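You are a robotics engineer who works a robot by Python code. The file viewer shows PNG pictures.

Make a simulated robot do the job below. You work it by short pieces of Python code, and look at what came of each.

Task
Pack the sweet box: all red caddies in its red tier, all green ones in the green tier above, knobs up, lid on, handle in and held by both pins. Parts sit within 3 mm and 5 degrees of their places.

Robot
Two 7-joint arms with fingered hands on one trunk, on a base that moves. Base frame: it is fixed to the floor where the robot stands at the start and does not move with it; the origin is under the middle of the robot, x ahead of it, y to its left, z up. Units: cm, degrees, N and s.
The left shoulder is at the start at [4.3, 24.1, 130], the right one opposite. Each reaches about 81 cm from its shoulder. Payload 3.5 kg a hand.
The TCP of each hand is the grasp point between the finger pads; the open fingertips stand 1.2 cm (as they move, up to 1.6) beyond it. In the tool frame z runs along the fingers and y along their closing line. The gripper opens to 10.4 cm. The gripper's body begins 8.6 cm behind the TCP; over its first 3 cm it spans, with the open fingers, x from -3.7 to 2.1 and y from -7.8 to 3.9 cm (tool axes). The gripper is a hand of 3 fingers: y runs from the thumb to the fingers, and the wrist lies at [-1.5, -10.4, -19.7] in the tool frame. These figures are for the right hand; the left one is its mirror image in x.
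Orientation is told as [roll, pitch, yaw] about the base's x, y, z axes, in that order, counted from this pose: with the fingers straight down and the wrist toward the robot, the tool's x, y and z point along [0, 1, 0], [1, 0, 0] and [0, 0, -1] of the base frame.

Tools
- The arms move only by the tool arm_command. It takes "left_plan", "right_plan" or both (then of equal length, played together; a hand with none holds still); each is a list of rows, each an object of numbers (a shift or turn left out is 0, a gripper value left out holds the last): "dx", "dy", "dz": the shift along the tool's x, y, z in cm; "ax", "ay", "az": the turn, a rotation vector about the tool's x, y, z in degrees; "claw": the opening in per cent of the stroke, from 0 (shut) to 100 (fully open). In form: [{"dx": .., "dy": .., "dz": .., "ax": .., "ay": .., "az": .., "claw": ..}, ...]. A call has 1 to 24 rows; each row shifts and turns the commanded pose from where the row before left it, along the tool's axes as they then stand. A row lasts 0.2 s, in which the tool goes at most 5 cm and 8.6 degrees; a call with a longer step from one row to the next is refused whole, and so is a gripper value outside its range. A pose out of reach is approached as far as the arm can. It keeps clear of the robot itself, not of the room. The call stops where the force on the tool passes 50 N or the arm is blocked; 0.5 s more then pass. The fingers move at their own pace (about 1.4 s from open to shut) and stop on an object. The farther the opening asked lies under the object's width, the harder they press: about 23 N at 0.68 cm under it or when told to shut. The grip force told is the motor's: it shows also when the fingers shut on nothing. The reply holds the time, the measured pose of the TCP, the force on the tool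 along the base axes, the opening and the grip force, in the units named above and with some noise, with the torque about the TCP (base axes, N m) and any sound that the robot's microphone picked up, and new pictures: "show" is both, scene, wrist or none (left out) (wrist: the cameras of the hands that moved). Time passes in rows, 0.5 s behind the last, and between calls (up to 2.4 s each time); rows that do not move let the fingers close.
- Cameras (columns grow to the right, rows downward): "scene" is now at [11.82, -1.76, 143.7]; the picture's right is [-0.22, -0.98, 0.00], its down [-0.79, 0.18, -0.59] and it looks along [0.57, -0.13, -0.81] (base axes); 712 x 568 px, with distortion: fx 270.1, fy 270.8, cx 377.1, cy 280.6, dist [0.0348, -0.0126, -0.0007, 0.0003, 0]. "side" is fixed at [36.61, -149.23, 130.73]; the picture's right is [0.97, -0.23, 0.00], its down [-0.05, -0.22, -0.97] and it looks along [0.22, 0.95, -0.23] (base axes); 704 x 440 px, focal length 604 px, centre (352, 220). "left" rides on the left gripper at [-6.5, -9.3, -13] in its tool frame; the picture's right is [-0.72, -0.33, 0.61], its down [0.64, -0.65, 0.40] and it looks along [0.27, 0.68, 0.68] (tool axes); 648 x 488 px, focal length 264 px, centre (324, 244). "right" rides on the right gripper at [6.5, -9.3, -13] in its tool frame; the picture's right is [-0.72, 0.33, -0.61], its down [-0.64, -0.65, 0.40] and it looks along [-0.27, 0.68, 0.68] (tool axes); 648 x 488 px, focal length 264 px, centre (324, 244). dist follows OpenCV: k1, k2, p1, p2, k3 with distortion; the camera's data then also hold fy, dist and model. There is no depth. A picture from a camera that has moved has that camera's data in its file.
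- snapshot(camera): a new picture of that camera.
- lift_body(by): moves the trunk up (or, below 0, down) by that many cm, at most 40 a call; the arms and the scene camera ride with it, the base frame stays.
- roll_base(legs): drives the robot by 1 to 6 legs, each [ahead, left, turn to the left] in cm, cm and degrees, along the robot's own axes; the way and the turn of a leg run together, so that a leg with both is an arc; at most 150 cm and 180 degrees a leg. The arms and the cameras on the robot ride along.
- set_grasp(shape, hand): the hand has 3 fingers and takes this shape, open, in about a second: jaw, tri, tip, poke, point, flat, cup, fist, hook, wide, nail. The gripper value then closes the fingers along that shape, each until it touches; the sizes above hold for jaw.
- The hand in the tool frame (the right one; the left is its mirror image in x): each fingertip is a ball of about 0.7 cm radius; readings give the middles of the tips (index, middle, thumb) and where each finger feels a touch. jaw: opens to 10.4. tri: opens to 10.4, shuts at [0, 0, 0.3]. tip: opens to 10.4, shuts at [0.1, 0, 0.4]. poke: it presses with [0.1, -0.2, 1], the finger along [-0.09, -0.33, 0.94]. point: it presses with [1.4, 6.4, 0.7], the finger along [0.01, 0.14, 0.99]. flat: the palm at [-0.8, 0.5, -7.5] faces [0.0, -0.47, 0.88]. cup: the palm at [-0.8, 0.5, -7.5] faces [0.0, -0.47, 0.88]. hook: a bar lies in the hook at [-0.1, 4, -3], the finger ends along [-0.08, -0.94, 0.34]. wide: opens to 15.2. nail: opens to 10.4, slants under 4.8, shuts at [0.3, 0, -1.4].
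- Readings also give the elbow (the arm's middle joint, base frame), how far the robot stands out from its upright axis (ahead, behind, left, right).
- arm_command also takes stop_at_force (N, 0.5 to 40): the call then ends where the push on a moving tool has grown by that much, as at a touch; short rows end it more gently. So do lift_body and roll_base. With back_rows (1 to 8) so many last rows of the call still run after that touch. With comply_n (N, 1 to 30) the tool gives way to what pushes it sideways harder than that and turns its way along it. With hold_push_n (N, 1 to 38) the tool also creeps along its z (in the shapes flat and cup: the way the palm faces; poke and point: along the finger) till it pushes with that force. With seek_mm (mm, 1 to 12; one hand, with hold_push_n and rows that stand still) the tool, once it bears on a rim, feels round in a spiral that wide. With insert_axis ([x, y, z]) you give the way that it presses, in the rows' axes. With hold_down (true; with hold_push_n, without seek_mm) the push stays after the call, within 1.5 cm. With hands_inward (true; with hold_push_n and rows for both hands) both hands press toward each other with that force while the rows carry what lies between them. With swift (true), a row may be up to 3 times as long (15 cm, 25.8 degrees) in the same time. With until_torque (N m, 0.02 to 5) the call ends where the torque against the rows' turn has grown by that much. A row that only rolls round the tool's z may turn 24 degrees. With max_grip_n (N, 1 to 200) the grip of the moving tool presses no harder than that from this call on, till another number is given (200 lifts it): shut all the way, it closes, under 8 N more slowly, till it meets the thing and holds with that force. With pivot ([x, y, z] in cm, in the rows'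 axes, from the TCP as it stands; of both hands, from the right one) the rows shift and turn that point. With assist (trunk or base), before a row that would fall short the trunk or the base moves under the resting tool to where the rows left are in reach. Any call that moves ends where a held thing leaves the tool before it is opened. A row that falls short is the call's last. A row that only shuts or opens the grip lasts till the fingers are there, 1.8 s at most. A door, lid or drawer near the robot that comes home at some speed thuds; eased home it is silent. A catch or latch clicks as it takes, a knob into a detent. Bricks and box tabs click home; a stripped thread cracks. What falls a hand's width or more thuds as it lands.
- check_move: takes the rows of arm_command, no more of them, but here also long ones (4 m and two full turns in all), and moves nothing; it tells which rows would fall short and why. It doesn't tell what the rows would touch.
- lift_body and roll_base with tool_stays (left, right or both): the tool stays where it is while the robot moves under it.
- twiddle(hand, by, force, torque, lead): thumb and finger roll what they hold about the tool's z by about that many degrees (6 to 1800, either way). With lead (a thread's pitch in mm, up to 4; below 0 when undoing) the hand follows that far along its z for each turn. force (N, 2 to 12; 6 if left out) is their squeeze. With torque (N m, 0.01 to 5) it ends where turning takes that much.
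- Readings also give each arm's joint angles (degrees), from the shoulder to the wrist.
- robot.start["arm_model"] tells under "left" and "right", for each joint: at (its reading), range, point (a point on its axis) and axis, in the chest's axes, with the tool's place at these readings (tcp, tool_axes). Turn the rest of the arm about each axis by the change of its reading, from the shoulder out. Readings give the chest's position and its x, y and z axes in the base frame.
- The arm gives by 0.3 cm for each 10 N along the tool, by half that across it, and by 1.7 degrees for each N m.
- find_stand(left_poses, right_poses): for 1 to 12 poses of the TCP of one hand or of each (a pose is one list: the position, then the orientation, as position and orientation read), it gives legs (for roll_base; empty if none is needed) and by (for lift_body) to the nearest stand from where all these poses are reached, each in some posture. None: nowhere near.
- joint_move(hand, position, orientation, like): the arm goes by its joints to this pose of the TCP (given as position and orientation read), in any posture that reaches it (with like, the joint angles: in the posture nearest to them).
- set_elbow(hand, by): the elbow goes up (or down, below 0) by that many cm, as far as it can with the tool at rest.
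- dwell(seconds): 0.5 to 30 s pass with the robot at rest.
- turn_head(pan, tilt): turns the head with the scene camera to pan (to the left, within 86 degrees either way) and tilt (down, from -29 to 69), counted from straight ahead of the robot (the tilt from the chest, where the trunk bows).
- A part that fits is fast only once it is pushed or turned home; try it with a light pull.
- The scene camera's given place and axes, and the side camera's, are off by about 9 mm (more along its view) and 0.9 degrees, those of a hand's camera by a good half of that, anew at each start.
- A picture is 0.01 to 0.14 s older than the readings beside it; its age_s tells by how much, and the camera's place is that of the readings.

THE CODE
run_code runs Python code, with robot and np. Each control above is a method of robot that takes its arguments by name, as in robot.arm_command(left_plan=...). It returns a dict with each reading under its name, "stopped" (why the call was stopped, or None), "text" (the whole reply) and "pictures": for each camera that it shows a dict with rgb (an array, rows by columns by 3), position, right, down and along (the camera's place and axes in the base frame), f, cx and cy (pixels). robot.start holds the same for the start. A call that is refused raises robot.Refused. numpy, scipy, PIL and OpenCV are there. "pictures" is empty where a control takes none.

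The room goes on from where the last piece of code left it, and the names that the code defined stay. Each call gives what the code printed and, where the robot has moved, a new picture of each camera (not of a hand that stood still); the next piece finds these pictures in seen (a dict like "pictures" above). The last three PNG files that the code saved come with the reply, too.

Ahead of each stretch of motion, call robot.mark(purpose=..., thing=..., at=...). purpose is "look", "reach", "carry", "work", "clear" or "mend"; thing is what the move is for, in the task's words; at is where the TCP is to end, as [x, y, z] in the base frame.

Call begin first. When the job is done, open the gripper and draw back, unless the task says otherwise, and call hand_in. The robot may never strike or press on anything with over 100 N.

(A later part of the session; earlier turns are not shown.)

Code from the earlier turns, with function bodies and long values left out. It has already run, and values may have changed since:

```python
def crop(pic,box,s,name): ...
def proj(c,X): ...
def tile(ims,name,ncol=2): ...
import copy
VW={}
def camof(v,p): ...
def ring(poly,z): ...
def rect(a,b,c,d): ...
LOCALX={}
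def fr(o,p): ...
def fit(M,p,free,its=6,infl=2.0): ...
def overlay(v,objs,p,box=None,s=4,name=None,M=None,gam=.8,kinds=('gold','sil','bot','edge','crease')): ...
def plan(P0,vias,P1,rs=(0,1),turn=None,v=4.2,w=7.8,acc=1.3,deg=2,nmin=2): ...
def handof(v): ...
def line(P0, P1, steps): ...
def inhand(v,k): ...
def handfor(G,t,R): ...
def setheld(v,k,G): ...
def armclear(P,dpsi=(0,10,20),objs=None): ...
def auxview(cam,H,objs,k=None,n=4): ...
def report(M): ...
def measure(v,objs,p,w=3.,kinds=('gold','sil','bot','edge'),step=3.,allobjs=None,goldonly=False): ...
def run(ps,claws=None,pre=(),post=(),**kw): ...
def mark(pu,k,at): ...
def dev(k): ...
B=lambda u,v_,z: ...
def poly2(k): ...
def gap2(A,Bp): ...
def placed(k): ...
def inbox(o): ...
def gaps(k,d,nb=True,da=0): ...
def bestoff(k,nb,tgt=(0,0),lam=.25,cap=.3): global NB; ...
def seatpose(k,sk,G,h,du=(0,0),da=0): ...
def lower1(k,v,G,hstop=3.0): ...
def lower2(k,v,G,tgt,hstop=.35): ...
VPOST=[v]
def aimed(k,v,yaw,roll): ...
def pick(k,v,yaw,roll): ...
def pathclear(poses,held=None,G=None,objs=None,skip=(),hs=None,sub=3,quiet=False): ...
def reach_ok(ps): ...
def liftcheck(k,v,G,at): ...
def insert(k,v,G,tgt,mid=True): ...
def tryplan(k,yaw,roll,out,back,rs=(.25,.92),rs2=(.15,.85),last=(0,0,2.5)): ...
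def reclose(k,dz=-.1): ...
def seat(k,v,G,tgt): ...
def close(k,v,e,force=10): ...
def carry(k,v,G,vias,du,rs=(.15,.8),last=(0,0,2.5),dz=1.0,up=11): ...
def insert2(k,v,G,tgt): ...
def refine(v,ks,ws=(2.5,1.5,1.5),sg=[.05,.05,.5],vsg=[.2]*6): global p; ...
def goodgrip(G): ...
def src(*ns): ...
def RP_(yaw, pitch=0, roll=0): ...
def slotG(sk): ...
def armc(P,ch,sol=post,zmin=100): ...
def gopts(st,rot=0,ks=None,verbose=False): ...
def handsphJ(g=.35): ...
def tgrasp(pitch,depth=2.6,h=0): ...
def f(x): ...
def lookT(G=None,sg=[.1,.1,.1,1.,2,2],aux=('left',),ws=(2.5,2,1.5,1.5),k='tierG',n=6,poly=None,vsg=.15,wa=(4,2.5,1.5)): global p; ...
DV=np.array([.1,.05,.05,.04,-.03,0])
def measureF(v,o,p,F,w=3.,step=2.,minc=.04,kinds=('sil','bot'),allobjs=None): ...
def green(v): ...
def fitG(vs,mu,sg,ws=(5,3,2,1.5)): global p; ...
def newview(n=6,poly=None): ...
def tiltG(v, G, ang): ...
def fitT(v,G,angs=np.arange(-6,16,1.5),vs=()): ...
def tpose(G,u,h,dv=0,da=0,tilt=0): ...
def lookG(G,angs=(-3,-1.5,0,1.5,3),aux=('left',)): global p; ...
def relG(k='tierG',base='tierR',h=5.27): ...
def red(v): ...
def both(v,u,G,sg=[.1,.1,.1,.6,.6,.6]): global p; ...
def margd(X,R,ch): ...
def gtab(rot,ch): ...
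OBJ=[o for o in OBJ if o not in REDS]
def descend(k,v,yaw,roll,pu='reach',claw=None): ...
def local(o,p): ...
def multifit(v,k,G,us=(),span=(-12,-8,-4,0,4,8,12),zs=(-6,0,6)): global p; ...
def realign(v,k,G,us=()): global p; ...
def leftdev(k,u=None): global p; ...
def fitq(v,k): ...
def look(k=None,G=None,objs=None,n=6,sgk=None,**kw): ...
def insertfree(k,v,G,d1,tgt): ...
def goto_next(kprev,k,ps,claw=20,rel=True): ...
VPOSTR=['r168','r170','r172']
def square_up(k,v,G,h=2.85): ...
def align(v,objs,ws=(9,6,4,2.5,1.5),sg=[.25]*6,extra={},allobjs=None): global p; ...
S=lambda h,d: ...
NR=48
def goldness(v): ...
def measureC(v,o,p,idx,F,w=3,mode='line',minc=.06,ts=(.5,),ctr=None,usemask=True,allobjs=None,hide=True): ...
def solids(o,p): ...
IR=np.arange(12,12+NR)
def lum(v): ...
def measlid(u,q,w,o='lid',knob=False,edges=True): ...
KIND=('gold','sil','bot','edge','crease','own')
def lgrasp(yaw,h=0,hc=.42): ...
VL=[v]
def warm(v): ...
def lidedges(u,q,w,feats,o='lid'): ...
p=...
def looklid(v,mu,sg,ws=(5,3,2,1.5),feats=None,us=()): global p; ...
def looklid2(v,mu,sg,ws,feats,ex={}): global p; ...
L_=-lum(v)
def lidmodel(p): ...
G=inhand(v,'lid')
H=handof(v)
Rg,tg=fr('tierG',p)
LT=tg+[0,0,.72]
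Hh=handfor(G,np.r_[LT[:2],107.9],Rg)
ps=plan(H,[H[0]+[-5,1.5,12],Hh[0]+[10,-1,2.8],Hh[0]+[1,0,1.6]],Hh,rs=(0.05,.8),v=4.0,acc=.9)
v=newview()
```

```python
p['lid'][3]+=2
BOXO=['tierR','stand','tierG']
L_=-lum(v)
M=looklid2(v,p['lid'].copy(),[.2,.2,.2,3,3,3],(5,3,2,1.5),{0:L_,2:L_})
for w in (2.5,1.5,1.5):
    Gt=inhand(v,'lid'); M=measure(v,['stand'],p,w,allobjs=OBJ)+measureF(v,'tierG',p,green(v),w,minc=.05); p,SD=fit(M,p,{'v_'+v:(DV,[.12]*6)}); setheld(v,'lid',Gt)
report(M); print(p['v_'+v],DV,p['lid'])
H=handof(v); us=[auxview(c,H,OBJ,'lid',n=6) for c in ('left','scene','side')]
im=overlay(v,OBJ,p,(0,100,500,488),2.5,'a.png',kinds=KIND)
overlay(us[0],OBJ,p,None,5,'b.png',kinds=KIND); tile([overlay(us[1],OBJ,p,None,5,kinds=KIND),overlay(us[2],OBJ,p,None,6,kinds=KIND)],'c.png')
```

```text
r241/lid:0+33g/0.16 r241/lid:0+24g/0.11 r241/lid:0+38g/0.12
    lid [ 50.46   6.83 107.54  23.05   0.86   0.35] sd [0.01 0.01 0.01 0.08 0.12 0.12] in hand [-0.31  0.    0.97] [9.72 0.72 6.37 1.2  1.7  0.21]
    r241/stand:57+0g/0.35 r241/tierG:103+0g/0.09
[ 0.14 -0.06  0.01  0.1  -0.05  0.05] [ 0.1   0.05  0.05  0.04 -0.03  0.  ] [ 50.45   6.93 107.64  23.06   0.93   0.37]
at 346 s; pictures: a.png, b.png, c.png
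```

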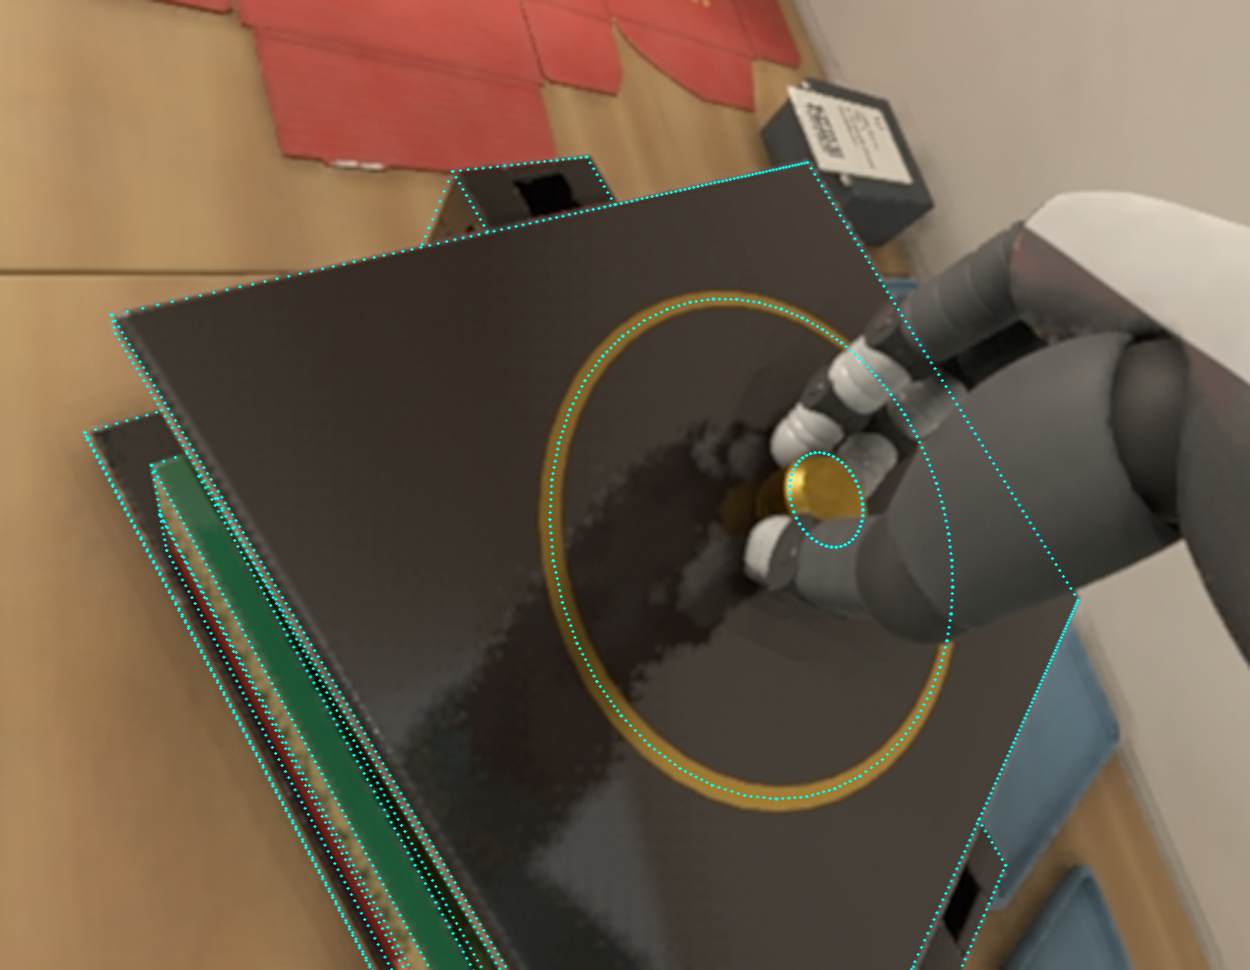

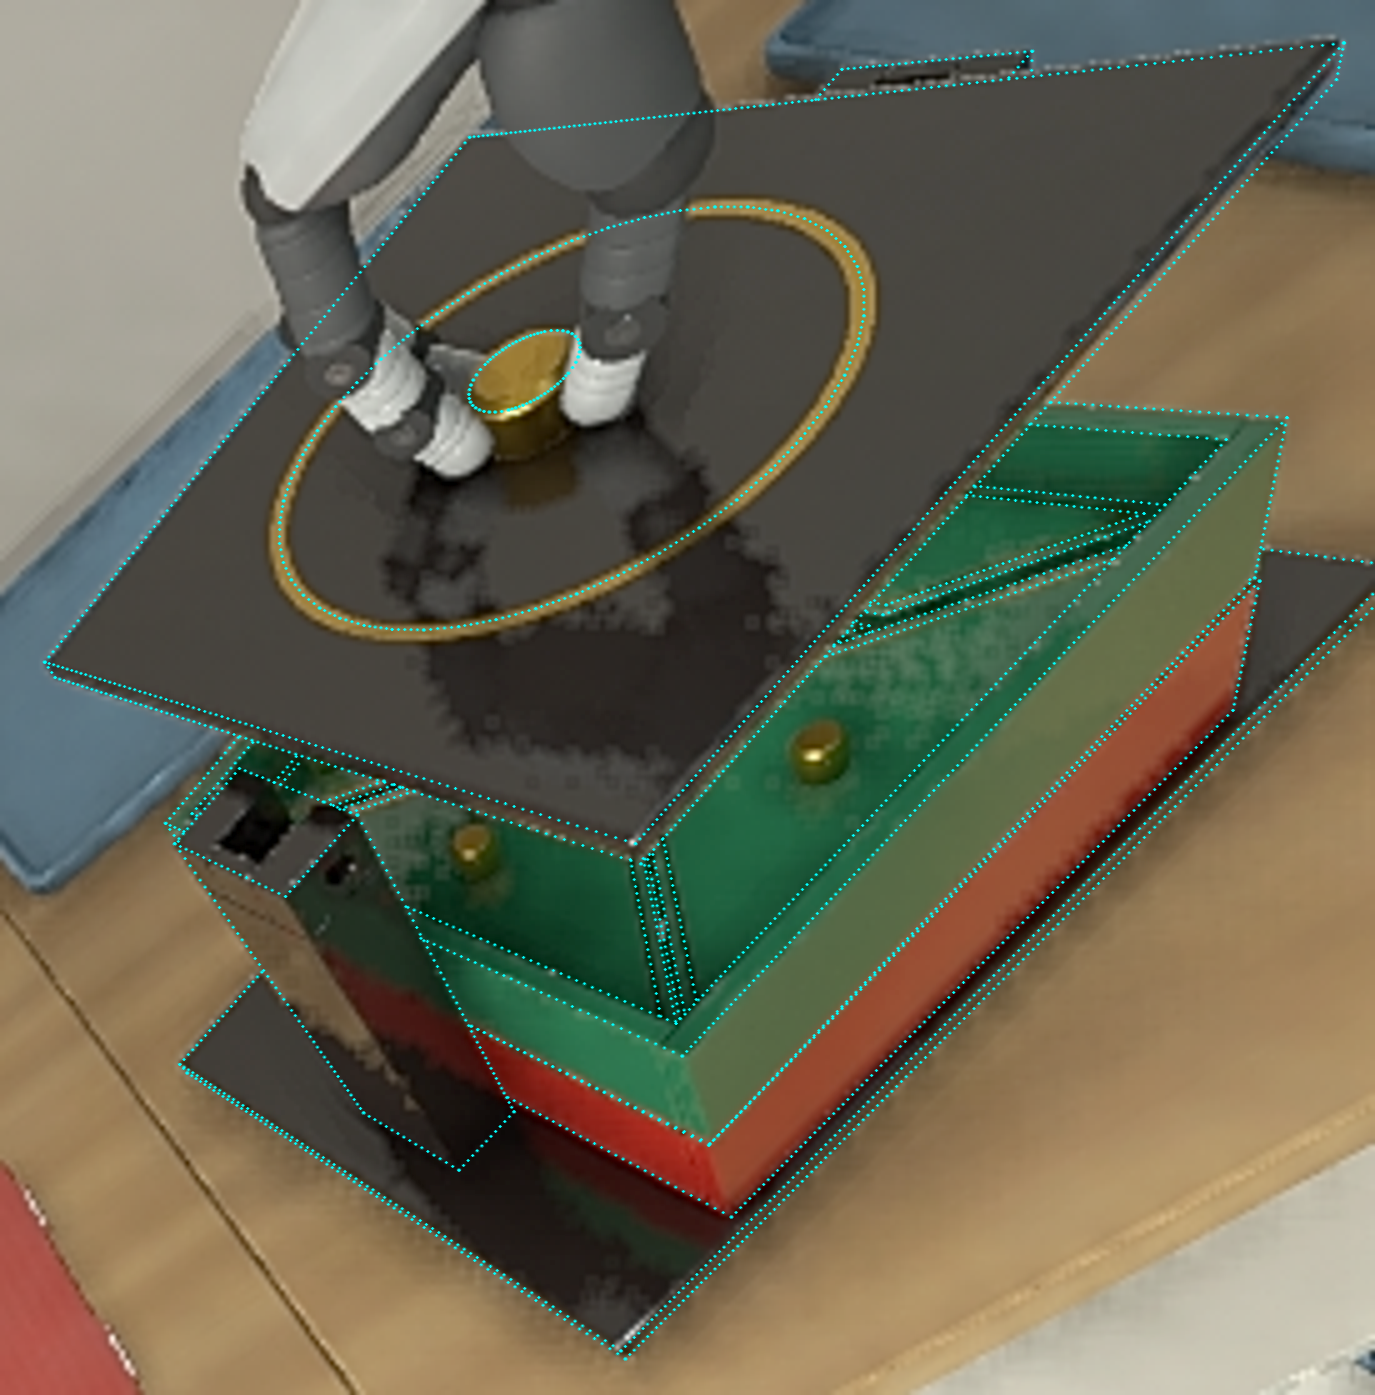

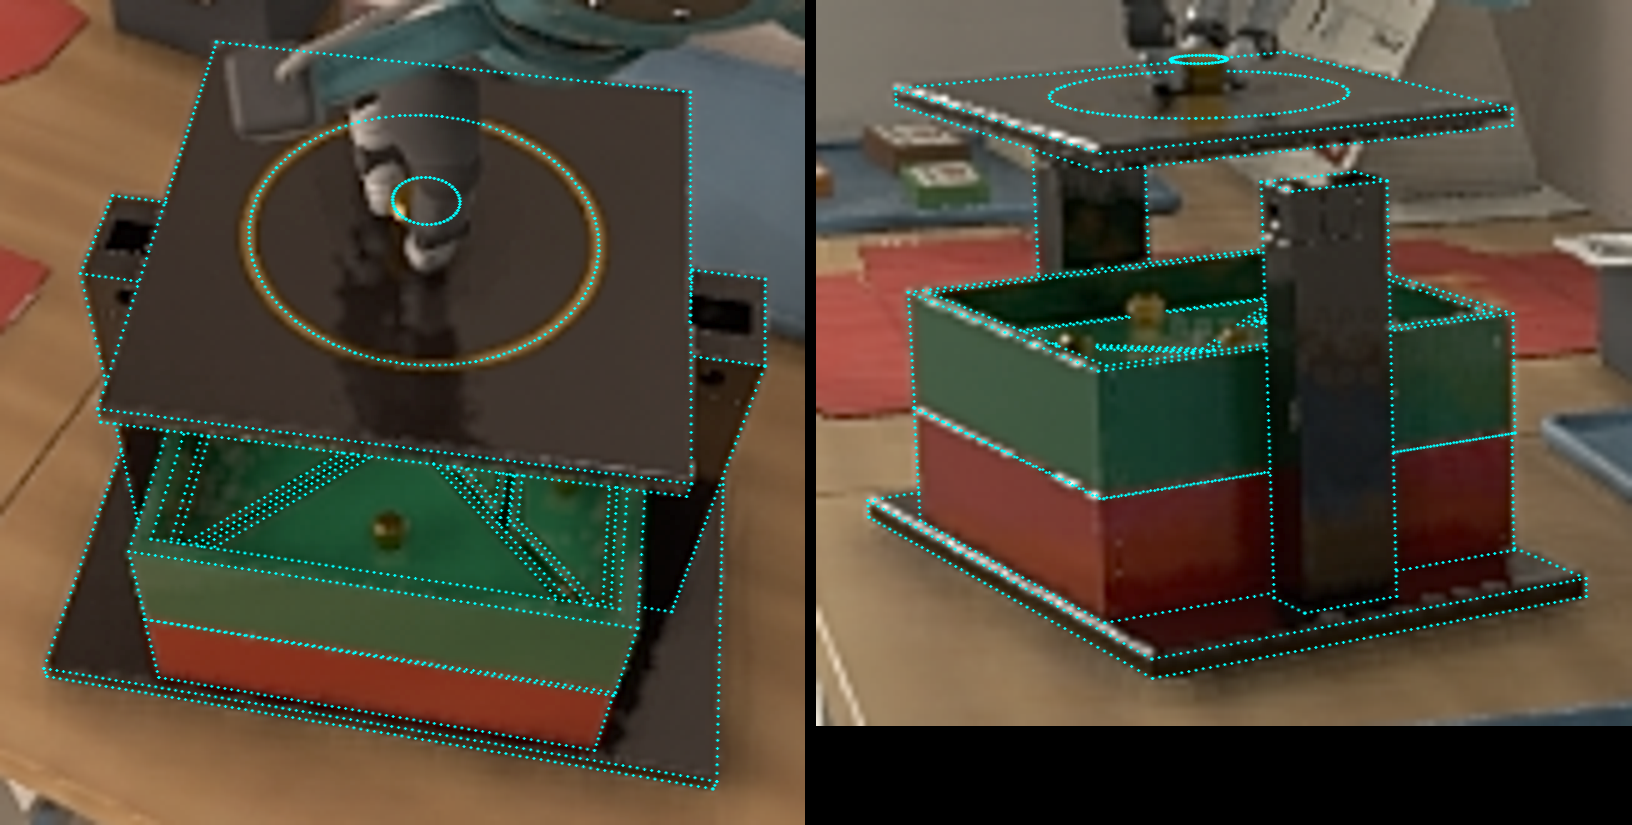

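```python
def lidjoint(v,us,ex={},feats=None,w=1.5):
    global p
    mu=p['lid'].copy(); L_=-lum(v)
    for it in range(2):
        M=measureC(v,'lid',p,IR,goldness(v),w)+lidedges(v,p,w,feats or {0:L_,2:L_})
        M+=measure(v,['stand'],p,w,allobjs=OBJ)+measureF(v,'tierG',p,green(v),w,minc=.05)
        fv={'v_'+v:(DV,[.12]*6)}
        for u in us:
            if VW[u].cam!='side': M+=measureC(u,'lid',p,IR,goldness(u),w)
            M+=measure(u,['lid'],p,w,kinds=('sil',),allobjs=OBJ)+measure(u,BOXO,p,w,allobjs=OBJ); fv['v_'+u]=(np.zeros(6),[.12]*6)
        p,SD=fit(M,p,{'lid':(mu,[.2,.2,.2,2,2,2]),**fv,**ex})
    report(M); print('   lid',p['lid'],'sd',SD['lid'],'\n   rel',relG('lid','tierG',p['ldim'][1]),'in hand',inhand(v,'lid')[0],p['ldim'],p['v_'+v]); return inhand(v,'lid')
G=lidjoint(v,us)
G=lidjoint(v,us,{'ldim':(p['ldim'].copy(),[.1,.15,.1,0,0,.15])})
print(relG('lid','tierR',5.27+.72))
```

```text
r241/lid:0+33g/0.16 r241/lid:0+23g/0.14 r241/lid:0+38g/0.14 r241/stand:69+0g/0.51 r241/tierG:103+0g/0.11 lx242/lid:0+39g/0.09 lx242/lid:67+0g/0.17 lx242/tierR:69+0g/0.41 lx242/stand:175+0g/0.23 lx242/tierG:181+0g/0.23 sx243/lid:0+28g/0.06 sx243/lid:38+0g/0.44 sx243/tierR:32+0g/0.41 sx243/stand:121+0g/0.15 sx243/tierG:84+0g/0.22 sx244/lid:12+0g/0.59 sx244/tierR:29+0g/0.22 sx244/stand:94+0g/0.27 sx244/tierG:104+0g/0.38
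   lid [ 50.41   6.96 107.66  23.18   0.67   0.36] sd [0.02 0.02 0.02 0.09 0.1  0.11] 
   rel [0.04 0.09 8.27 1.79 0.76 0.09] in hand [-0.3   0.    0.97] [9.72 0.72 6.37 1.2  1.7  0.21] [ 0.08 -0.09 -0.02  0.09  0.05 -0.05]
    r241/lid:0+33g/0.11 r241/lid:0+23g/0.12 r241/lid:0+38g/0.17 r241/stand:71+0g/0.50 r241/tierG:103+0g/0.11 lx242/lid:0+39g/0.05 lx242/lid:67+0g/0.14 lx242/tierR:69+0g/0.41 lx242/stand:179+0g/0.24 lx242/tierG:182+0g/0.24 sx243/lid:0+28g/0.05 sx243/lid:38+0g/0.48 sx243/tierR:32+0g/0.40 sx243/stand:122+0g/0.16 sx243/tierG:83+0g/0.22 sx244/lid:12+0g/0.49 sx244/tierR:29+0g/0.21 sx244/stand:94+0g/0.27 sx244/tierG:104+0g/0.37
   lid [ 50.45   6.96 107.68  23.2    0.72   0.47] sd [0.03 0.02 0.05 0.09 0.12 0.12] 
   rel [0.08 0.07 8.3  1.81 0.85 0.18] in hand [-0.32  0.03  0.94] [9.71 0.72 6.4  1.2  1.7  0.15] [ 0.09 -0.09 -0.02  0.1   0.04 -0.04]
[0.17 0.08 8.3  2.23 0.85 0.18]
at 346 s; pictures: none, as the robot has not moved
```

```python
H=handof(v); Rg,tg=fr('tierG',p); LT=tg+[0,0,.72]
Ha=handfor(G,LT+[0,0,7.4],Rg); Hb=handfor(G,LT+[0,0,1.1],Rg)
ps=line(H,Ha,[0,.5,1])+line(Ha,Hb,[.12,.3,.5,.7,.88,1])
pathclear(ps,'lid',G,OBJ); armclear(Hb,(0,)); ok=reach_ok(ps)
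if ok:
    r=run(ps,stop_at_force=5)
    v=newview(); setheld(v,'lid',G); H=handof(v); L_=-lum(v)
    M=looklid2(v,p['lid'].copy(),[.2,.2,.2,3,3,3],(4,3,2),{0:L_,2:L_})
    us=[auxview(c,H,OBJ,'lid',n=6) for c in ('left','scene','side')]
    G=lidjoint(v,us)
    im=overlay(v,OBJ,p,(0,100,500,488),2.5,'a.png',kinds=KIND)
    overlay(us[0],OBJ,p,None,5,'b.png',kinds=KIND); tile([overlay(us[1],OBJ,p,None,5,kinds=KIND),overlay(us[2],OBJ,p,None,6,kinds=KIND)],'c.png')
```

```text
hand: 6.6 6.6 6.6 6.1 5.5 4.3 3.2 2.4 min GQ
  held: 0.8 0.4 0.3 0.3 0.3 0.3 0.3 0.3 min stand
  arm: psi -70 elbz 117 m23 clear 6.6
arm_command t 349.1 stop None | [50.02, 7.18, 101.3] [-0.5, 0.0, 44.2] F [-0.2, 0.2, -3.0] open 1.36 grip 15.6 
   q [63.5, 35.1, -72.3, 118.0, 31.9, -90.8, 72.7] elb [55.04, -26.23, 116.84] tips [[0.66, 1.26, 0.36], [-1.24, 1.51, 0.34], [0.03, -1.66, 0.27]] chest [10.19, -15.26, 129.64]
   > right_touch: [[0.45, 0.89, 0.36], [-0.91, 1.12, 0.37], [-0.03, -1.21, 0.32]]
   > right joints allow a turn about the tool's z of: [100.0, -220.0]
    r245/lid:0+33g/0.10 r245/lid:0+14g/0.20 r245/lid:0+29g/0.04
    lid [ 50.37   6.88 100.55  21.61   0.23   0.36] sd [0.01 0.01 0.01 0.09 0.14 0.14] in hand [-0.32  0.03  0.92] [9.71 0.72 6.4  1.2  1.7  0.15]
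    r245/lid:0+33g/0.19 r245/lid:0+14g/0.18 r245/lid:0+30g/0.06 r245/stand:123+0g/0.38 r245/tierG:117+0g/0.10 lx246/lid:0+36g/0.11 lx246/lid:34+0g/0.17 lx246/tierR:69+0g/0.33 lx246/stand:148+0g/0.26 lx246/tierG:77+0g/0.15 sx247/lid:0+17g/0.08 sx247/lid:34+0g/0.29 sx247/tierR:32+0g/0.25 sx247/stand:122+0g/0.14 sx247/tierG:36+0g/0.16 sx248/lid:15+0g/0.22 sx248/tierR:29+0g/0.22 sx248/stand:81+0g/0.33 sx248/tierG:62+0g/0.47
   lid [ 50.32   6.84 100.44  21.58   0.2    0.19] sd [0.01 0.01 0.02 0.08 0.12 0.12] 
   rel [-0.09  0.01  1.06  0.19  0.25  0.1 ] in hand [-0.31  0.02  0.92] [9.71 0.72 6.4  1.2  1.7  0.15] [-0.08  0.15  0.08  0.1   0.26  0.03]
at 349 s; pictures: scene, right, side, a.png, b.png, c.png
```

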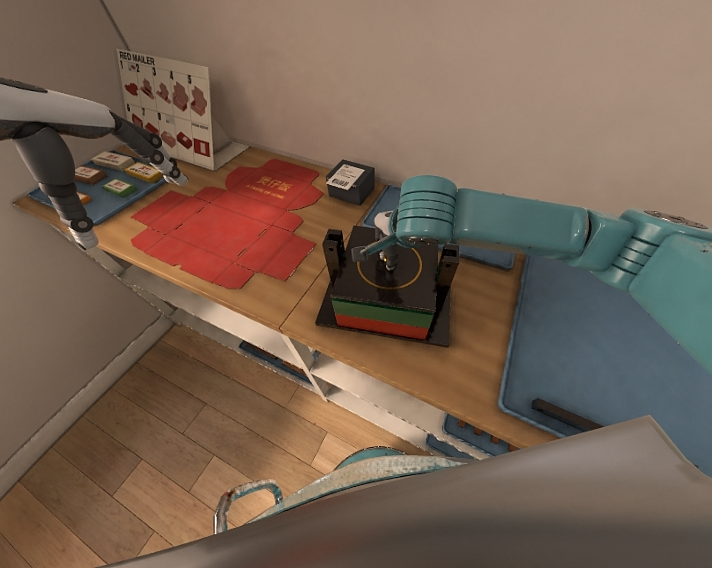

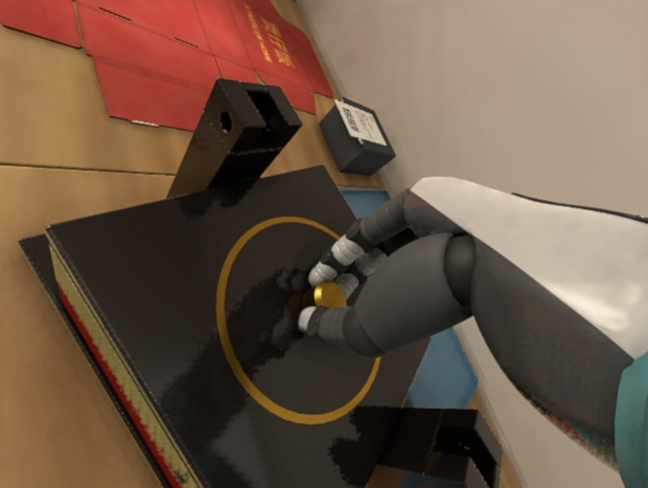

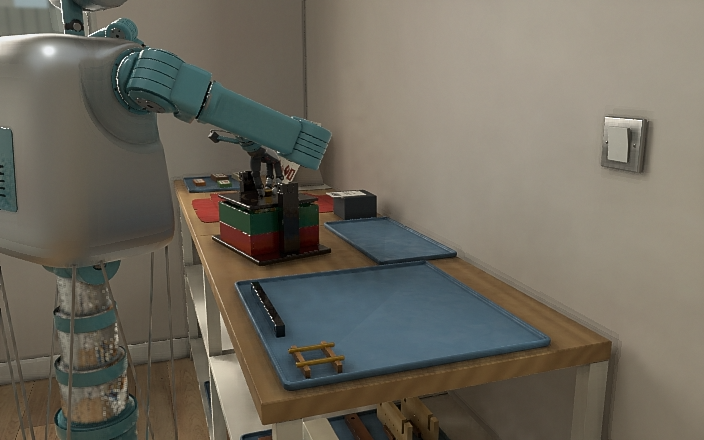

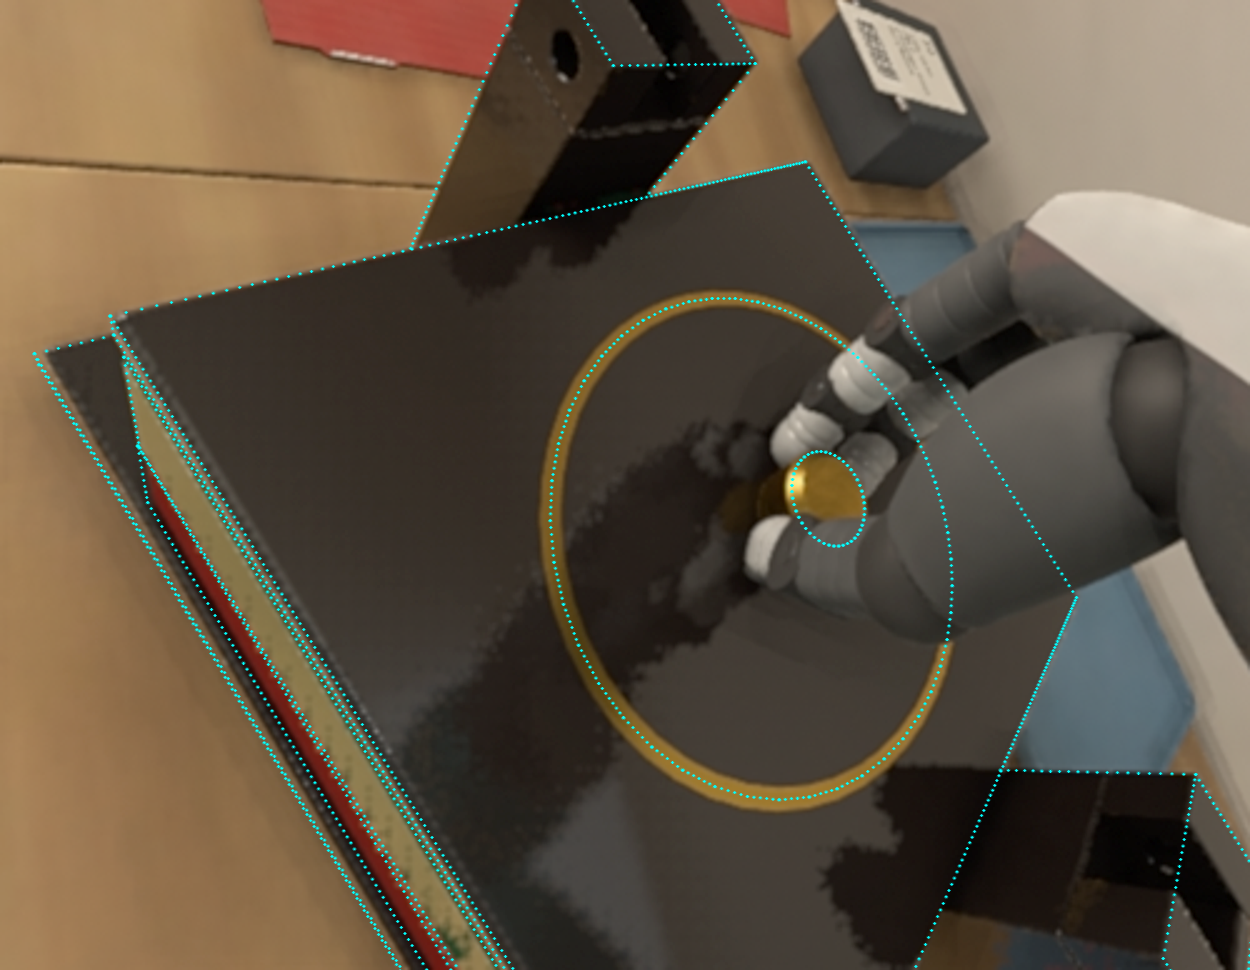

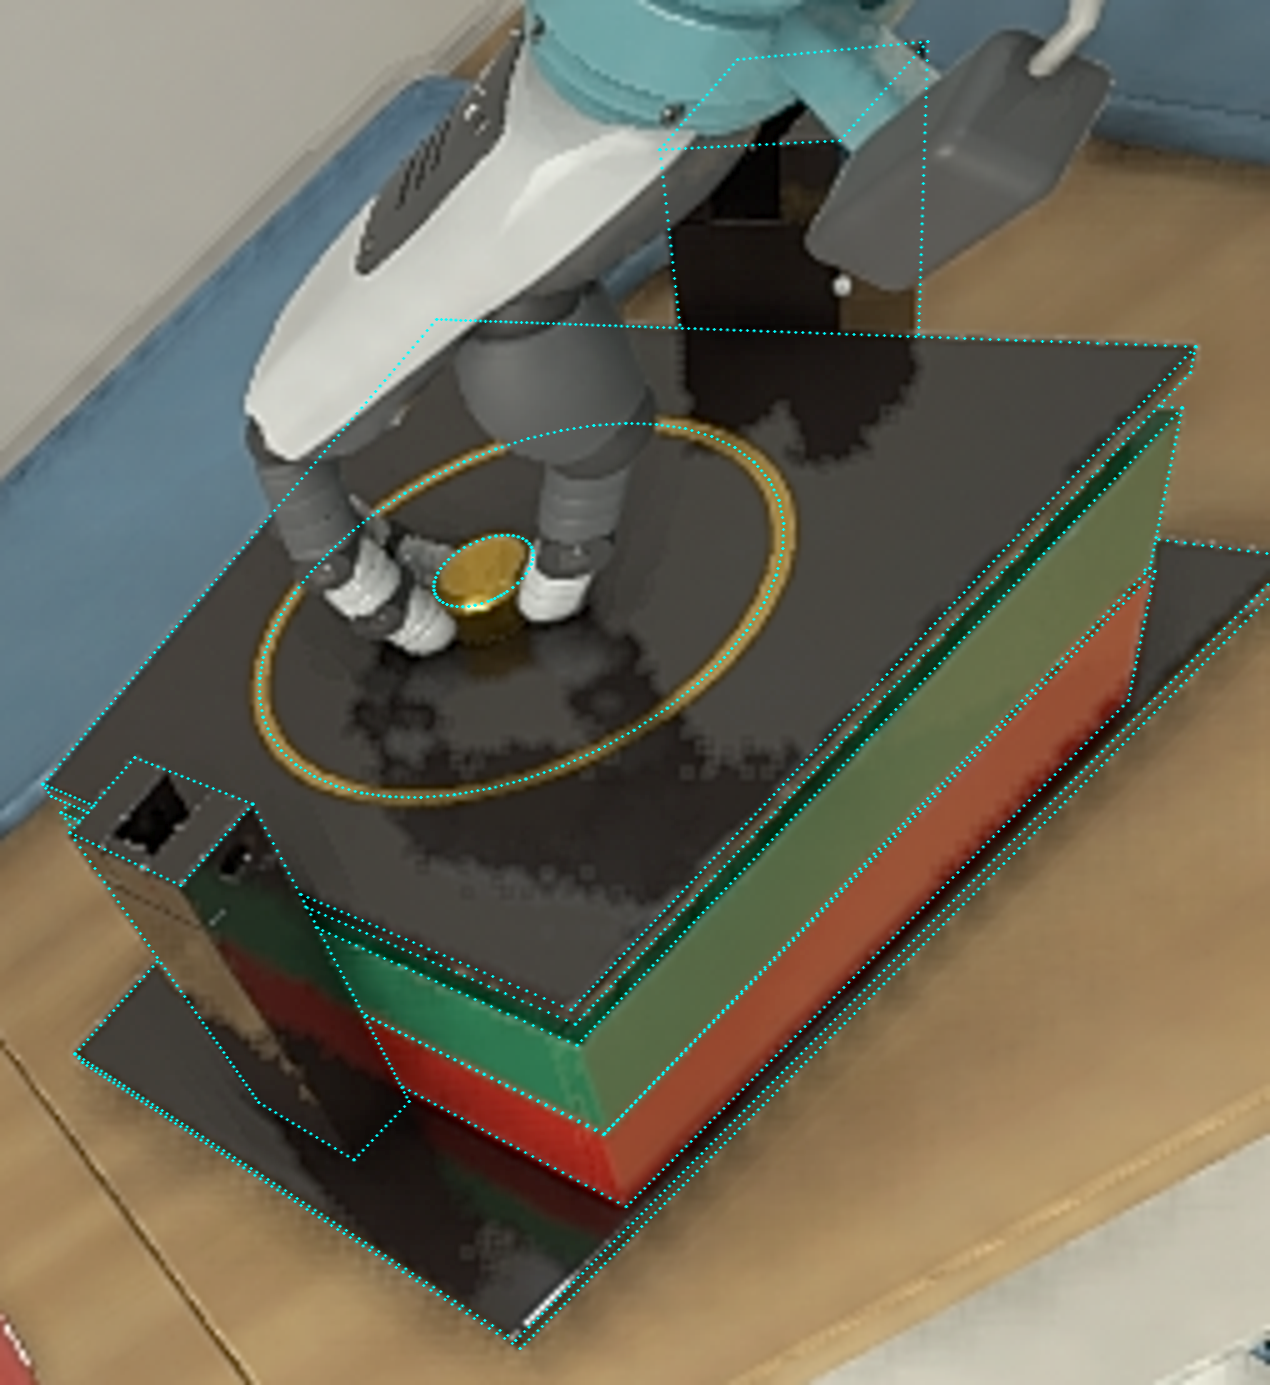

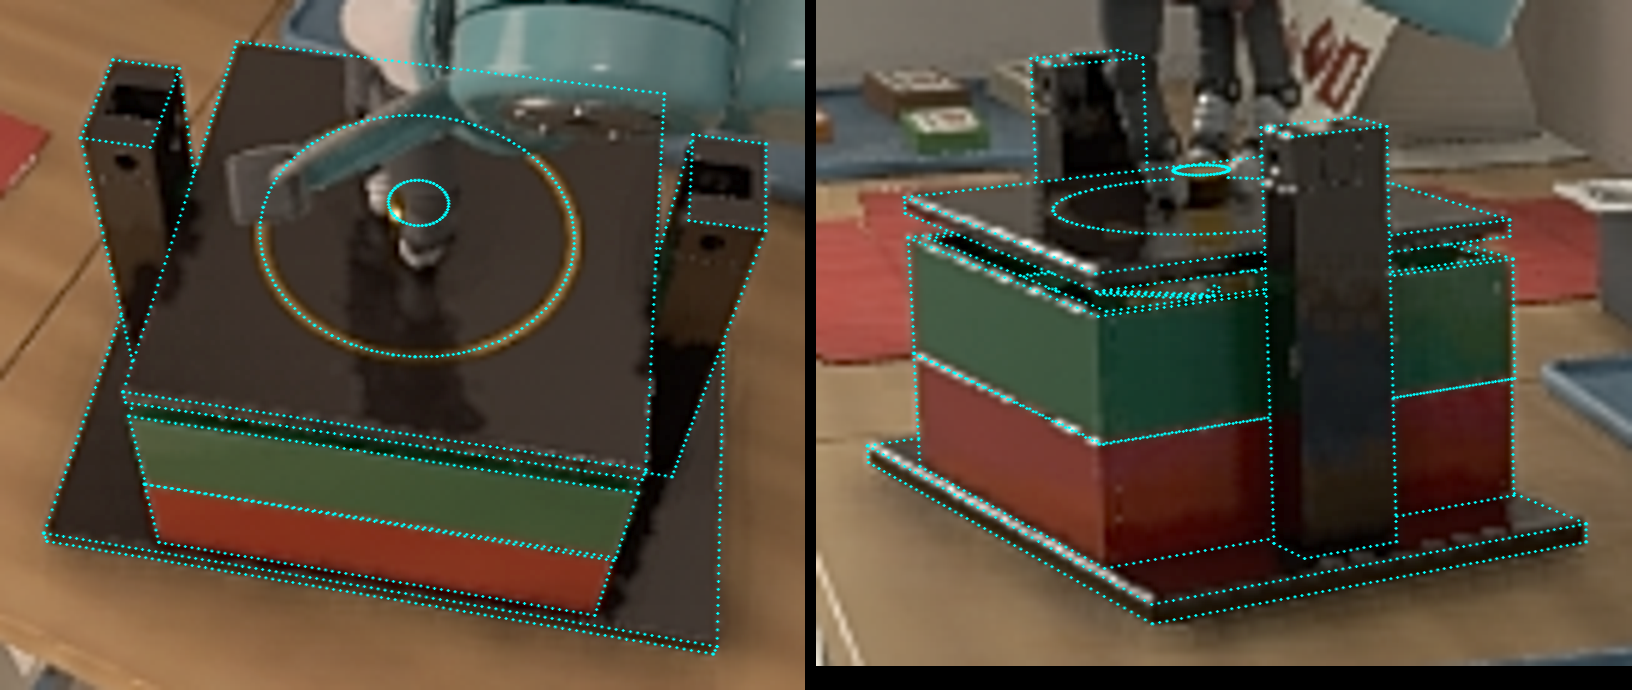

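```python
VPOST.append(v); VPOSTR.append(v); H=handof(v)
Ha=handfor(G,LT+Rg@[-.02,0,.75],Rg); Hb=handfor(G,LT+Rg@[-.02,0,-.15],Rg)
ps=line(H,Ha,[0,1])+line(Ha,Hb,[.3,.55,.8,1])
r=run(ps,post=[{},{}],stop_at_force=6)
v=newview(); setheld(v,'lid',G); H=handof(v); L_=-lum(v)
M=looklid2(v,p['lid'].copy(),[.2,.2,.2,3,3,3],(4,3,2),{0:L_,2:L_})
us=[auxview(c,H,OBJ,'lid',n=6) for c in ('left','scene','side')]
G=lidjoint(v,us)
tile([np.array(crop(VW[us[0]].pic,(150,130,420,400),3,'t.png')),overlay(us[2],OBJ,p,None,6,kinds=KIND)],'c.png'); crop(VW[us[2]].pic,(205,160,340,270),9,'b.png')
```

```text
arm_command t 350.9 stop stopped in row 6 (right hand): the force on the tool changed by as much as was asked; the commanded pose now lies on the row's line, as far along as the tool got | [49.99, 7.05, 100.47] [-1.1, 0.2, 43.8] F [-0.2, -0.5, -2.5] open 1.36 grip 16.1 
   q [62.9, 34.6, -72.8, 117.2, 30.8, -90.7, 72.9] elb [55.14, -26.12, 116.75] tips [[0.51, 1.3, 0.38], [-1.03, 1.47, 0.39], [0.03, -1.66, 0.27]] chest [10.17, -15.27, 129.63]
   > right_touch: [[0.28, 0.94, 0.45], [-0.87, 1.05, 0.31], [-0.09, -1.24, 0.3]]
   > right joints allow a turn about the tool's z of: [100.0, -220.0]
   > stopped in row 6 (right hand): the force on the tool changed by as much as was asked; the commanded pose now lies on the row's line, as far along as the tool got
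    r249/lid:0+33g/0.05 r249/lid:0+14g/0.14 r249/lid:0+29g/0.06
    lid [50.3   6.78 99.71 19.8  -0.29  0.03] sd [0.01 0.01 0.01 0.1  0.16 0.14] in hand [-0.35 -0.01  0.94] [9.71 0.72 6.4  1.2  1.7  0.15]
    r249/lid:0+33g/0.07 r249/lid:0+15g/0.14 r249/lid:0+28g/0.05 r249/stand:258+0g/0.16 r249/tierG:17+0g/2.19 lx250/lid:0+31g/0.07 lx250/lid:32+0g/0.16 lx250/tierR:69+0g/0.27 lx250/stand:154+0g/0.25 lx250/tierG:78+0g/0.27 sx251/lid:0+17g/0.07 sx251/lid:33+0g/0.30 sx251/tierR:32+0g/0.34 sx251/stand:121+0g/0.16 sx251/tierG:45+0g/0.18 sx252/lid:15+0g/0.39 sx252/tierR:29+0g/0.26 sx252/stand:78+0g/0.36 sx252/tierG:47+0g/0.42
   lid [50.3   6.73 99.65 19.75 -0.36  0.07] sd [0.01 0.01 0.02 0.09 0.12 0.11] 
   rel [-0.15 -0.08  0.27 -1.64 -0.31  0.2 ] in hand [-0.35 -0.01  0.94] [9.71 0.72 6.4  1.2  1.7  0.15] [ 0.1   0.08  0.08 -0.07 -0.1  -0.02]
at 351 s; pictures: scene, right, side, t.png, c.png, b.png
```

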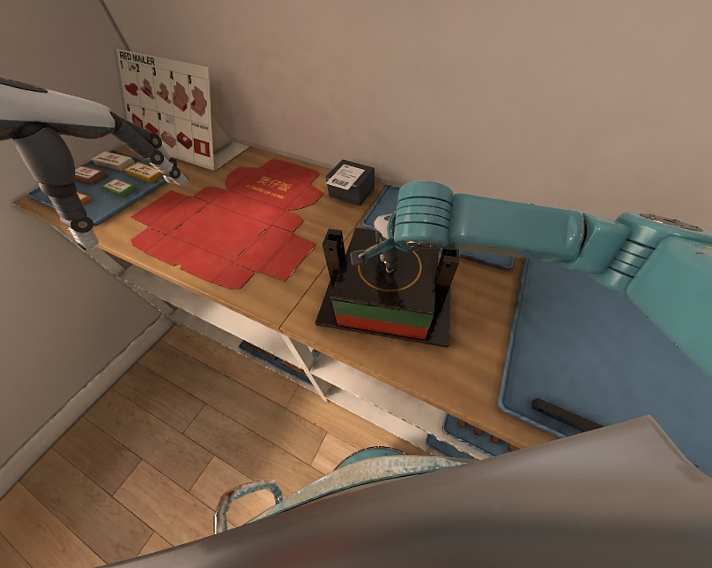

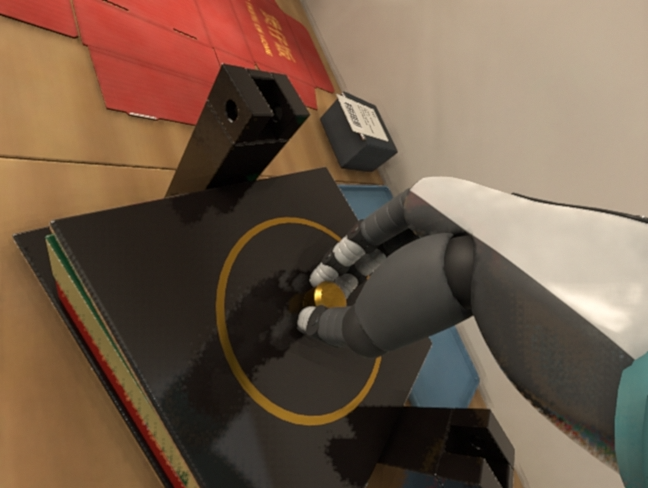

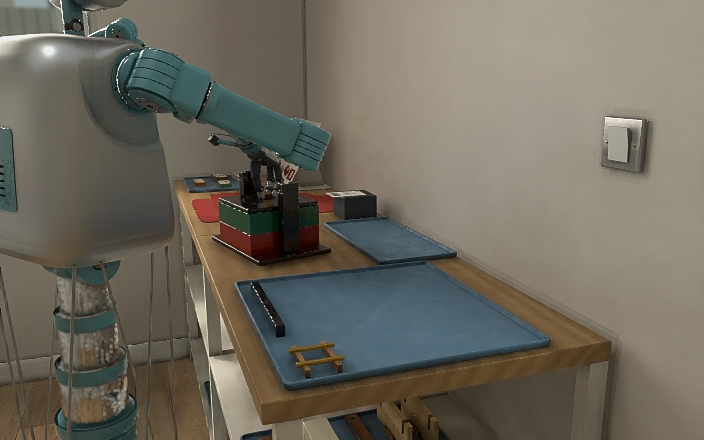

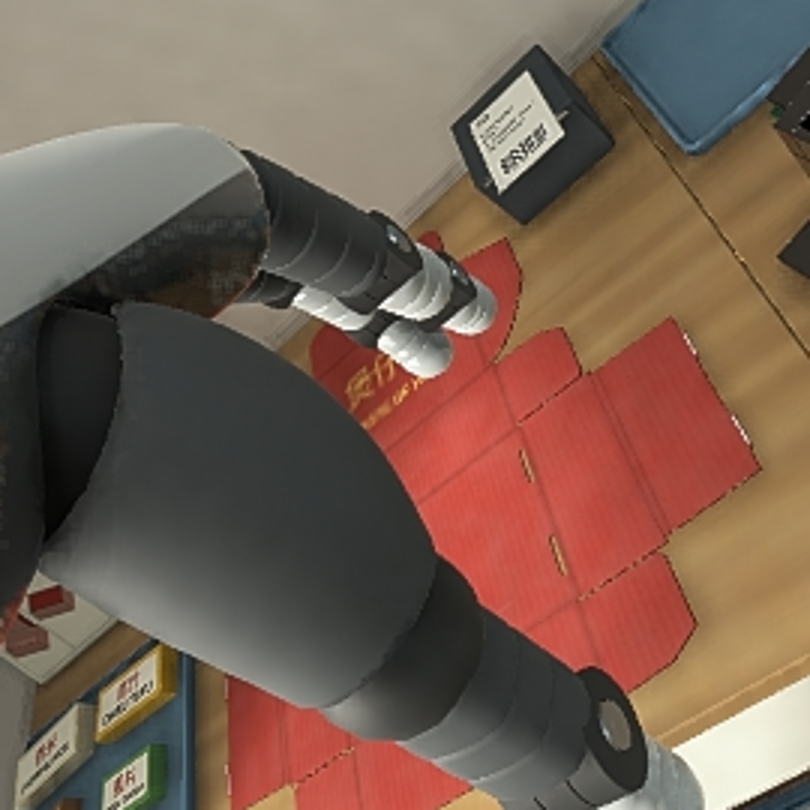

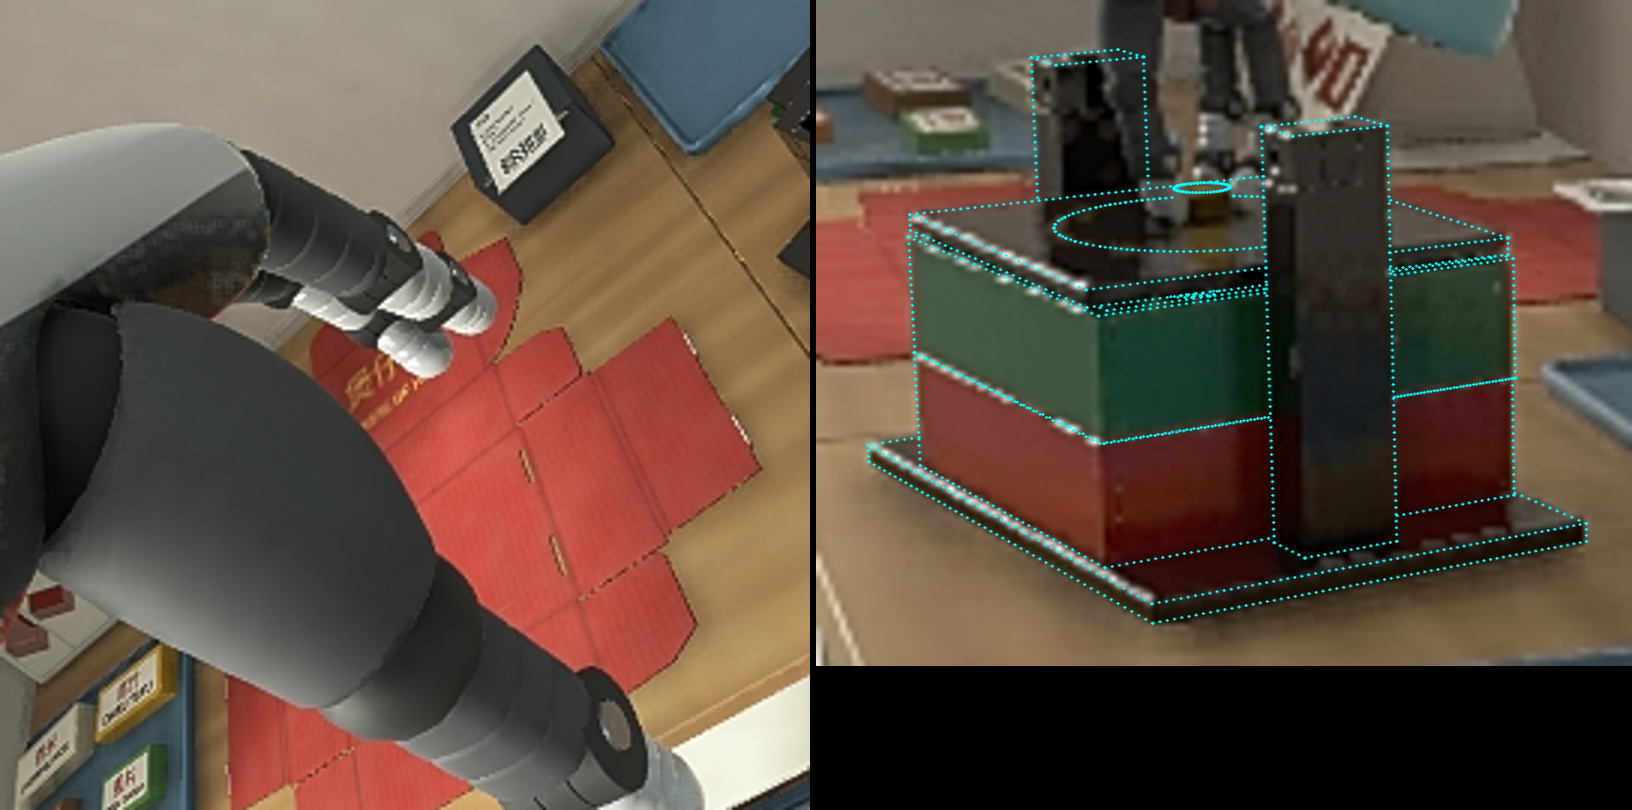

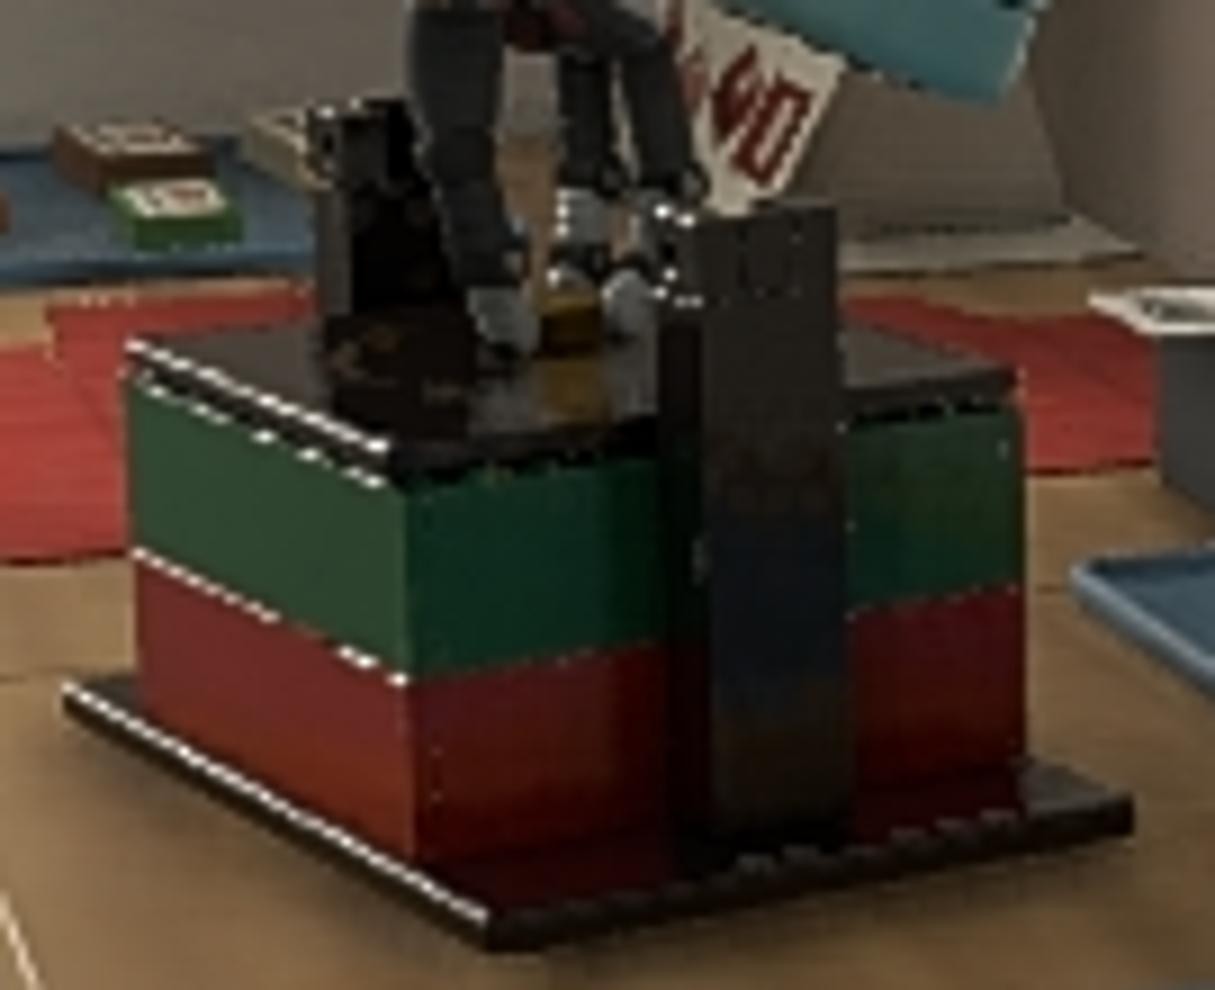

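```python
print(p['ztray'],p['lid@0'],VL, p['tierG@0'],p['tdim'],p['zinG'],p['zinR'])
q=copy.deepcopy(p); q['lid']=np.r_[p['lid@0'],0,0]
for w in (3,2,1.5):
    M=[m for u in VL for m in measureC(u,'lid',q,IR,goldness(u),w,hide=False)]
    q,SD=fit(M,q,{'lid':(q['lid'],[.3,.3,.3,0,0,0])})
print(q['lid'],SD['lid'],[(m['v'],len(m['I'])) for m in M])
overlay(us[0],OBJ,p,None,5,'b.png',kinds=KIND)
c=camof(us[0],p); uv=proj(c,np.array([B(a,b,99) for a in(-11,11) for b in (-11,11)])); print(uv.min(0),uv.max(0))
crop(VW[us[0]].pic,(*uv.min(0).astype(int),*uv.max(0).astype(int)),5,'a.png')
crop(VW[v].pic,(0,180,240,488),4,'c.png')
```

```text
[89.84] [83.75 -4.08 88.25  7.93] ['r235', 'r236'] [80.44 16.96 92.98  7.89] [9.72 9.04 5.23 0.  ] [96.49] [91.22]
[83.76 -3.99 88.16  7.93  0.    0.  ] [0.01 0.01 0.02 0.   0.   0.  ] [('r235', 31), ('r236', 34)]
[396.24  68.29] [655.47 225.47]
at 351 s; pictures: b.png, a.png, c.png
```

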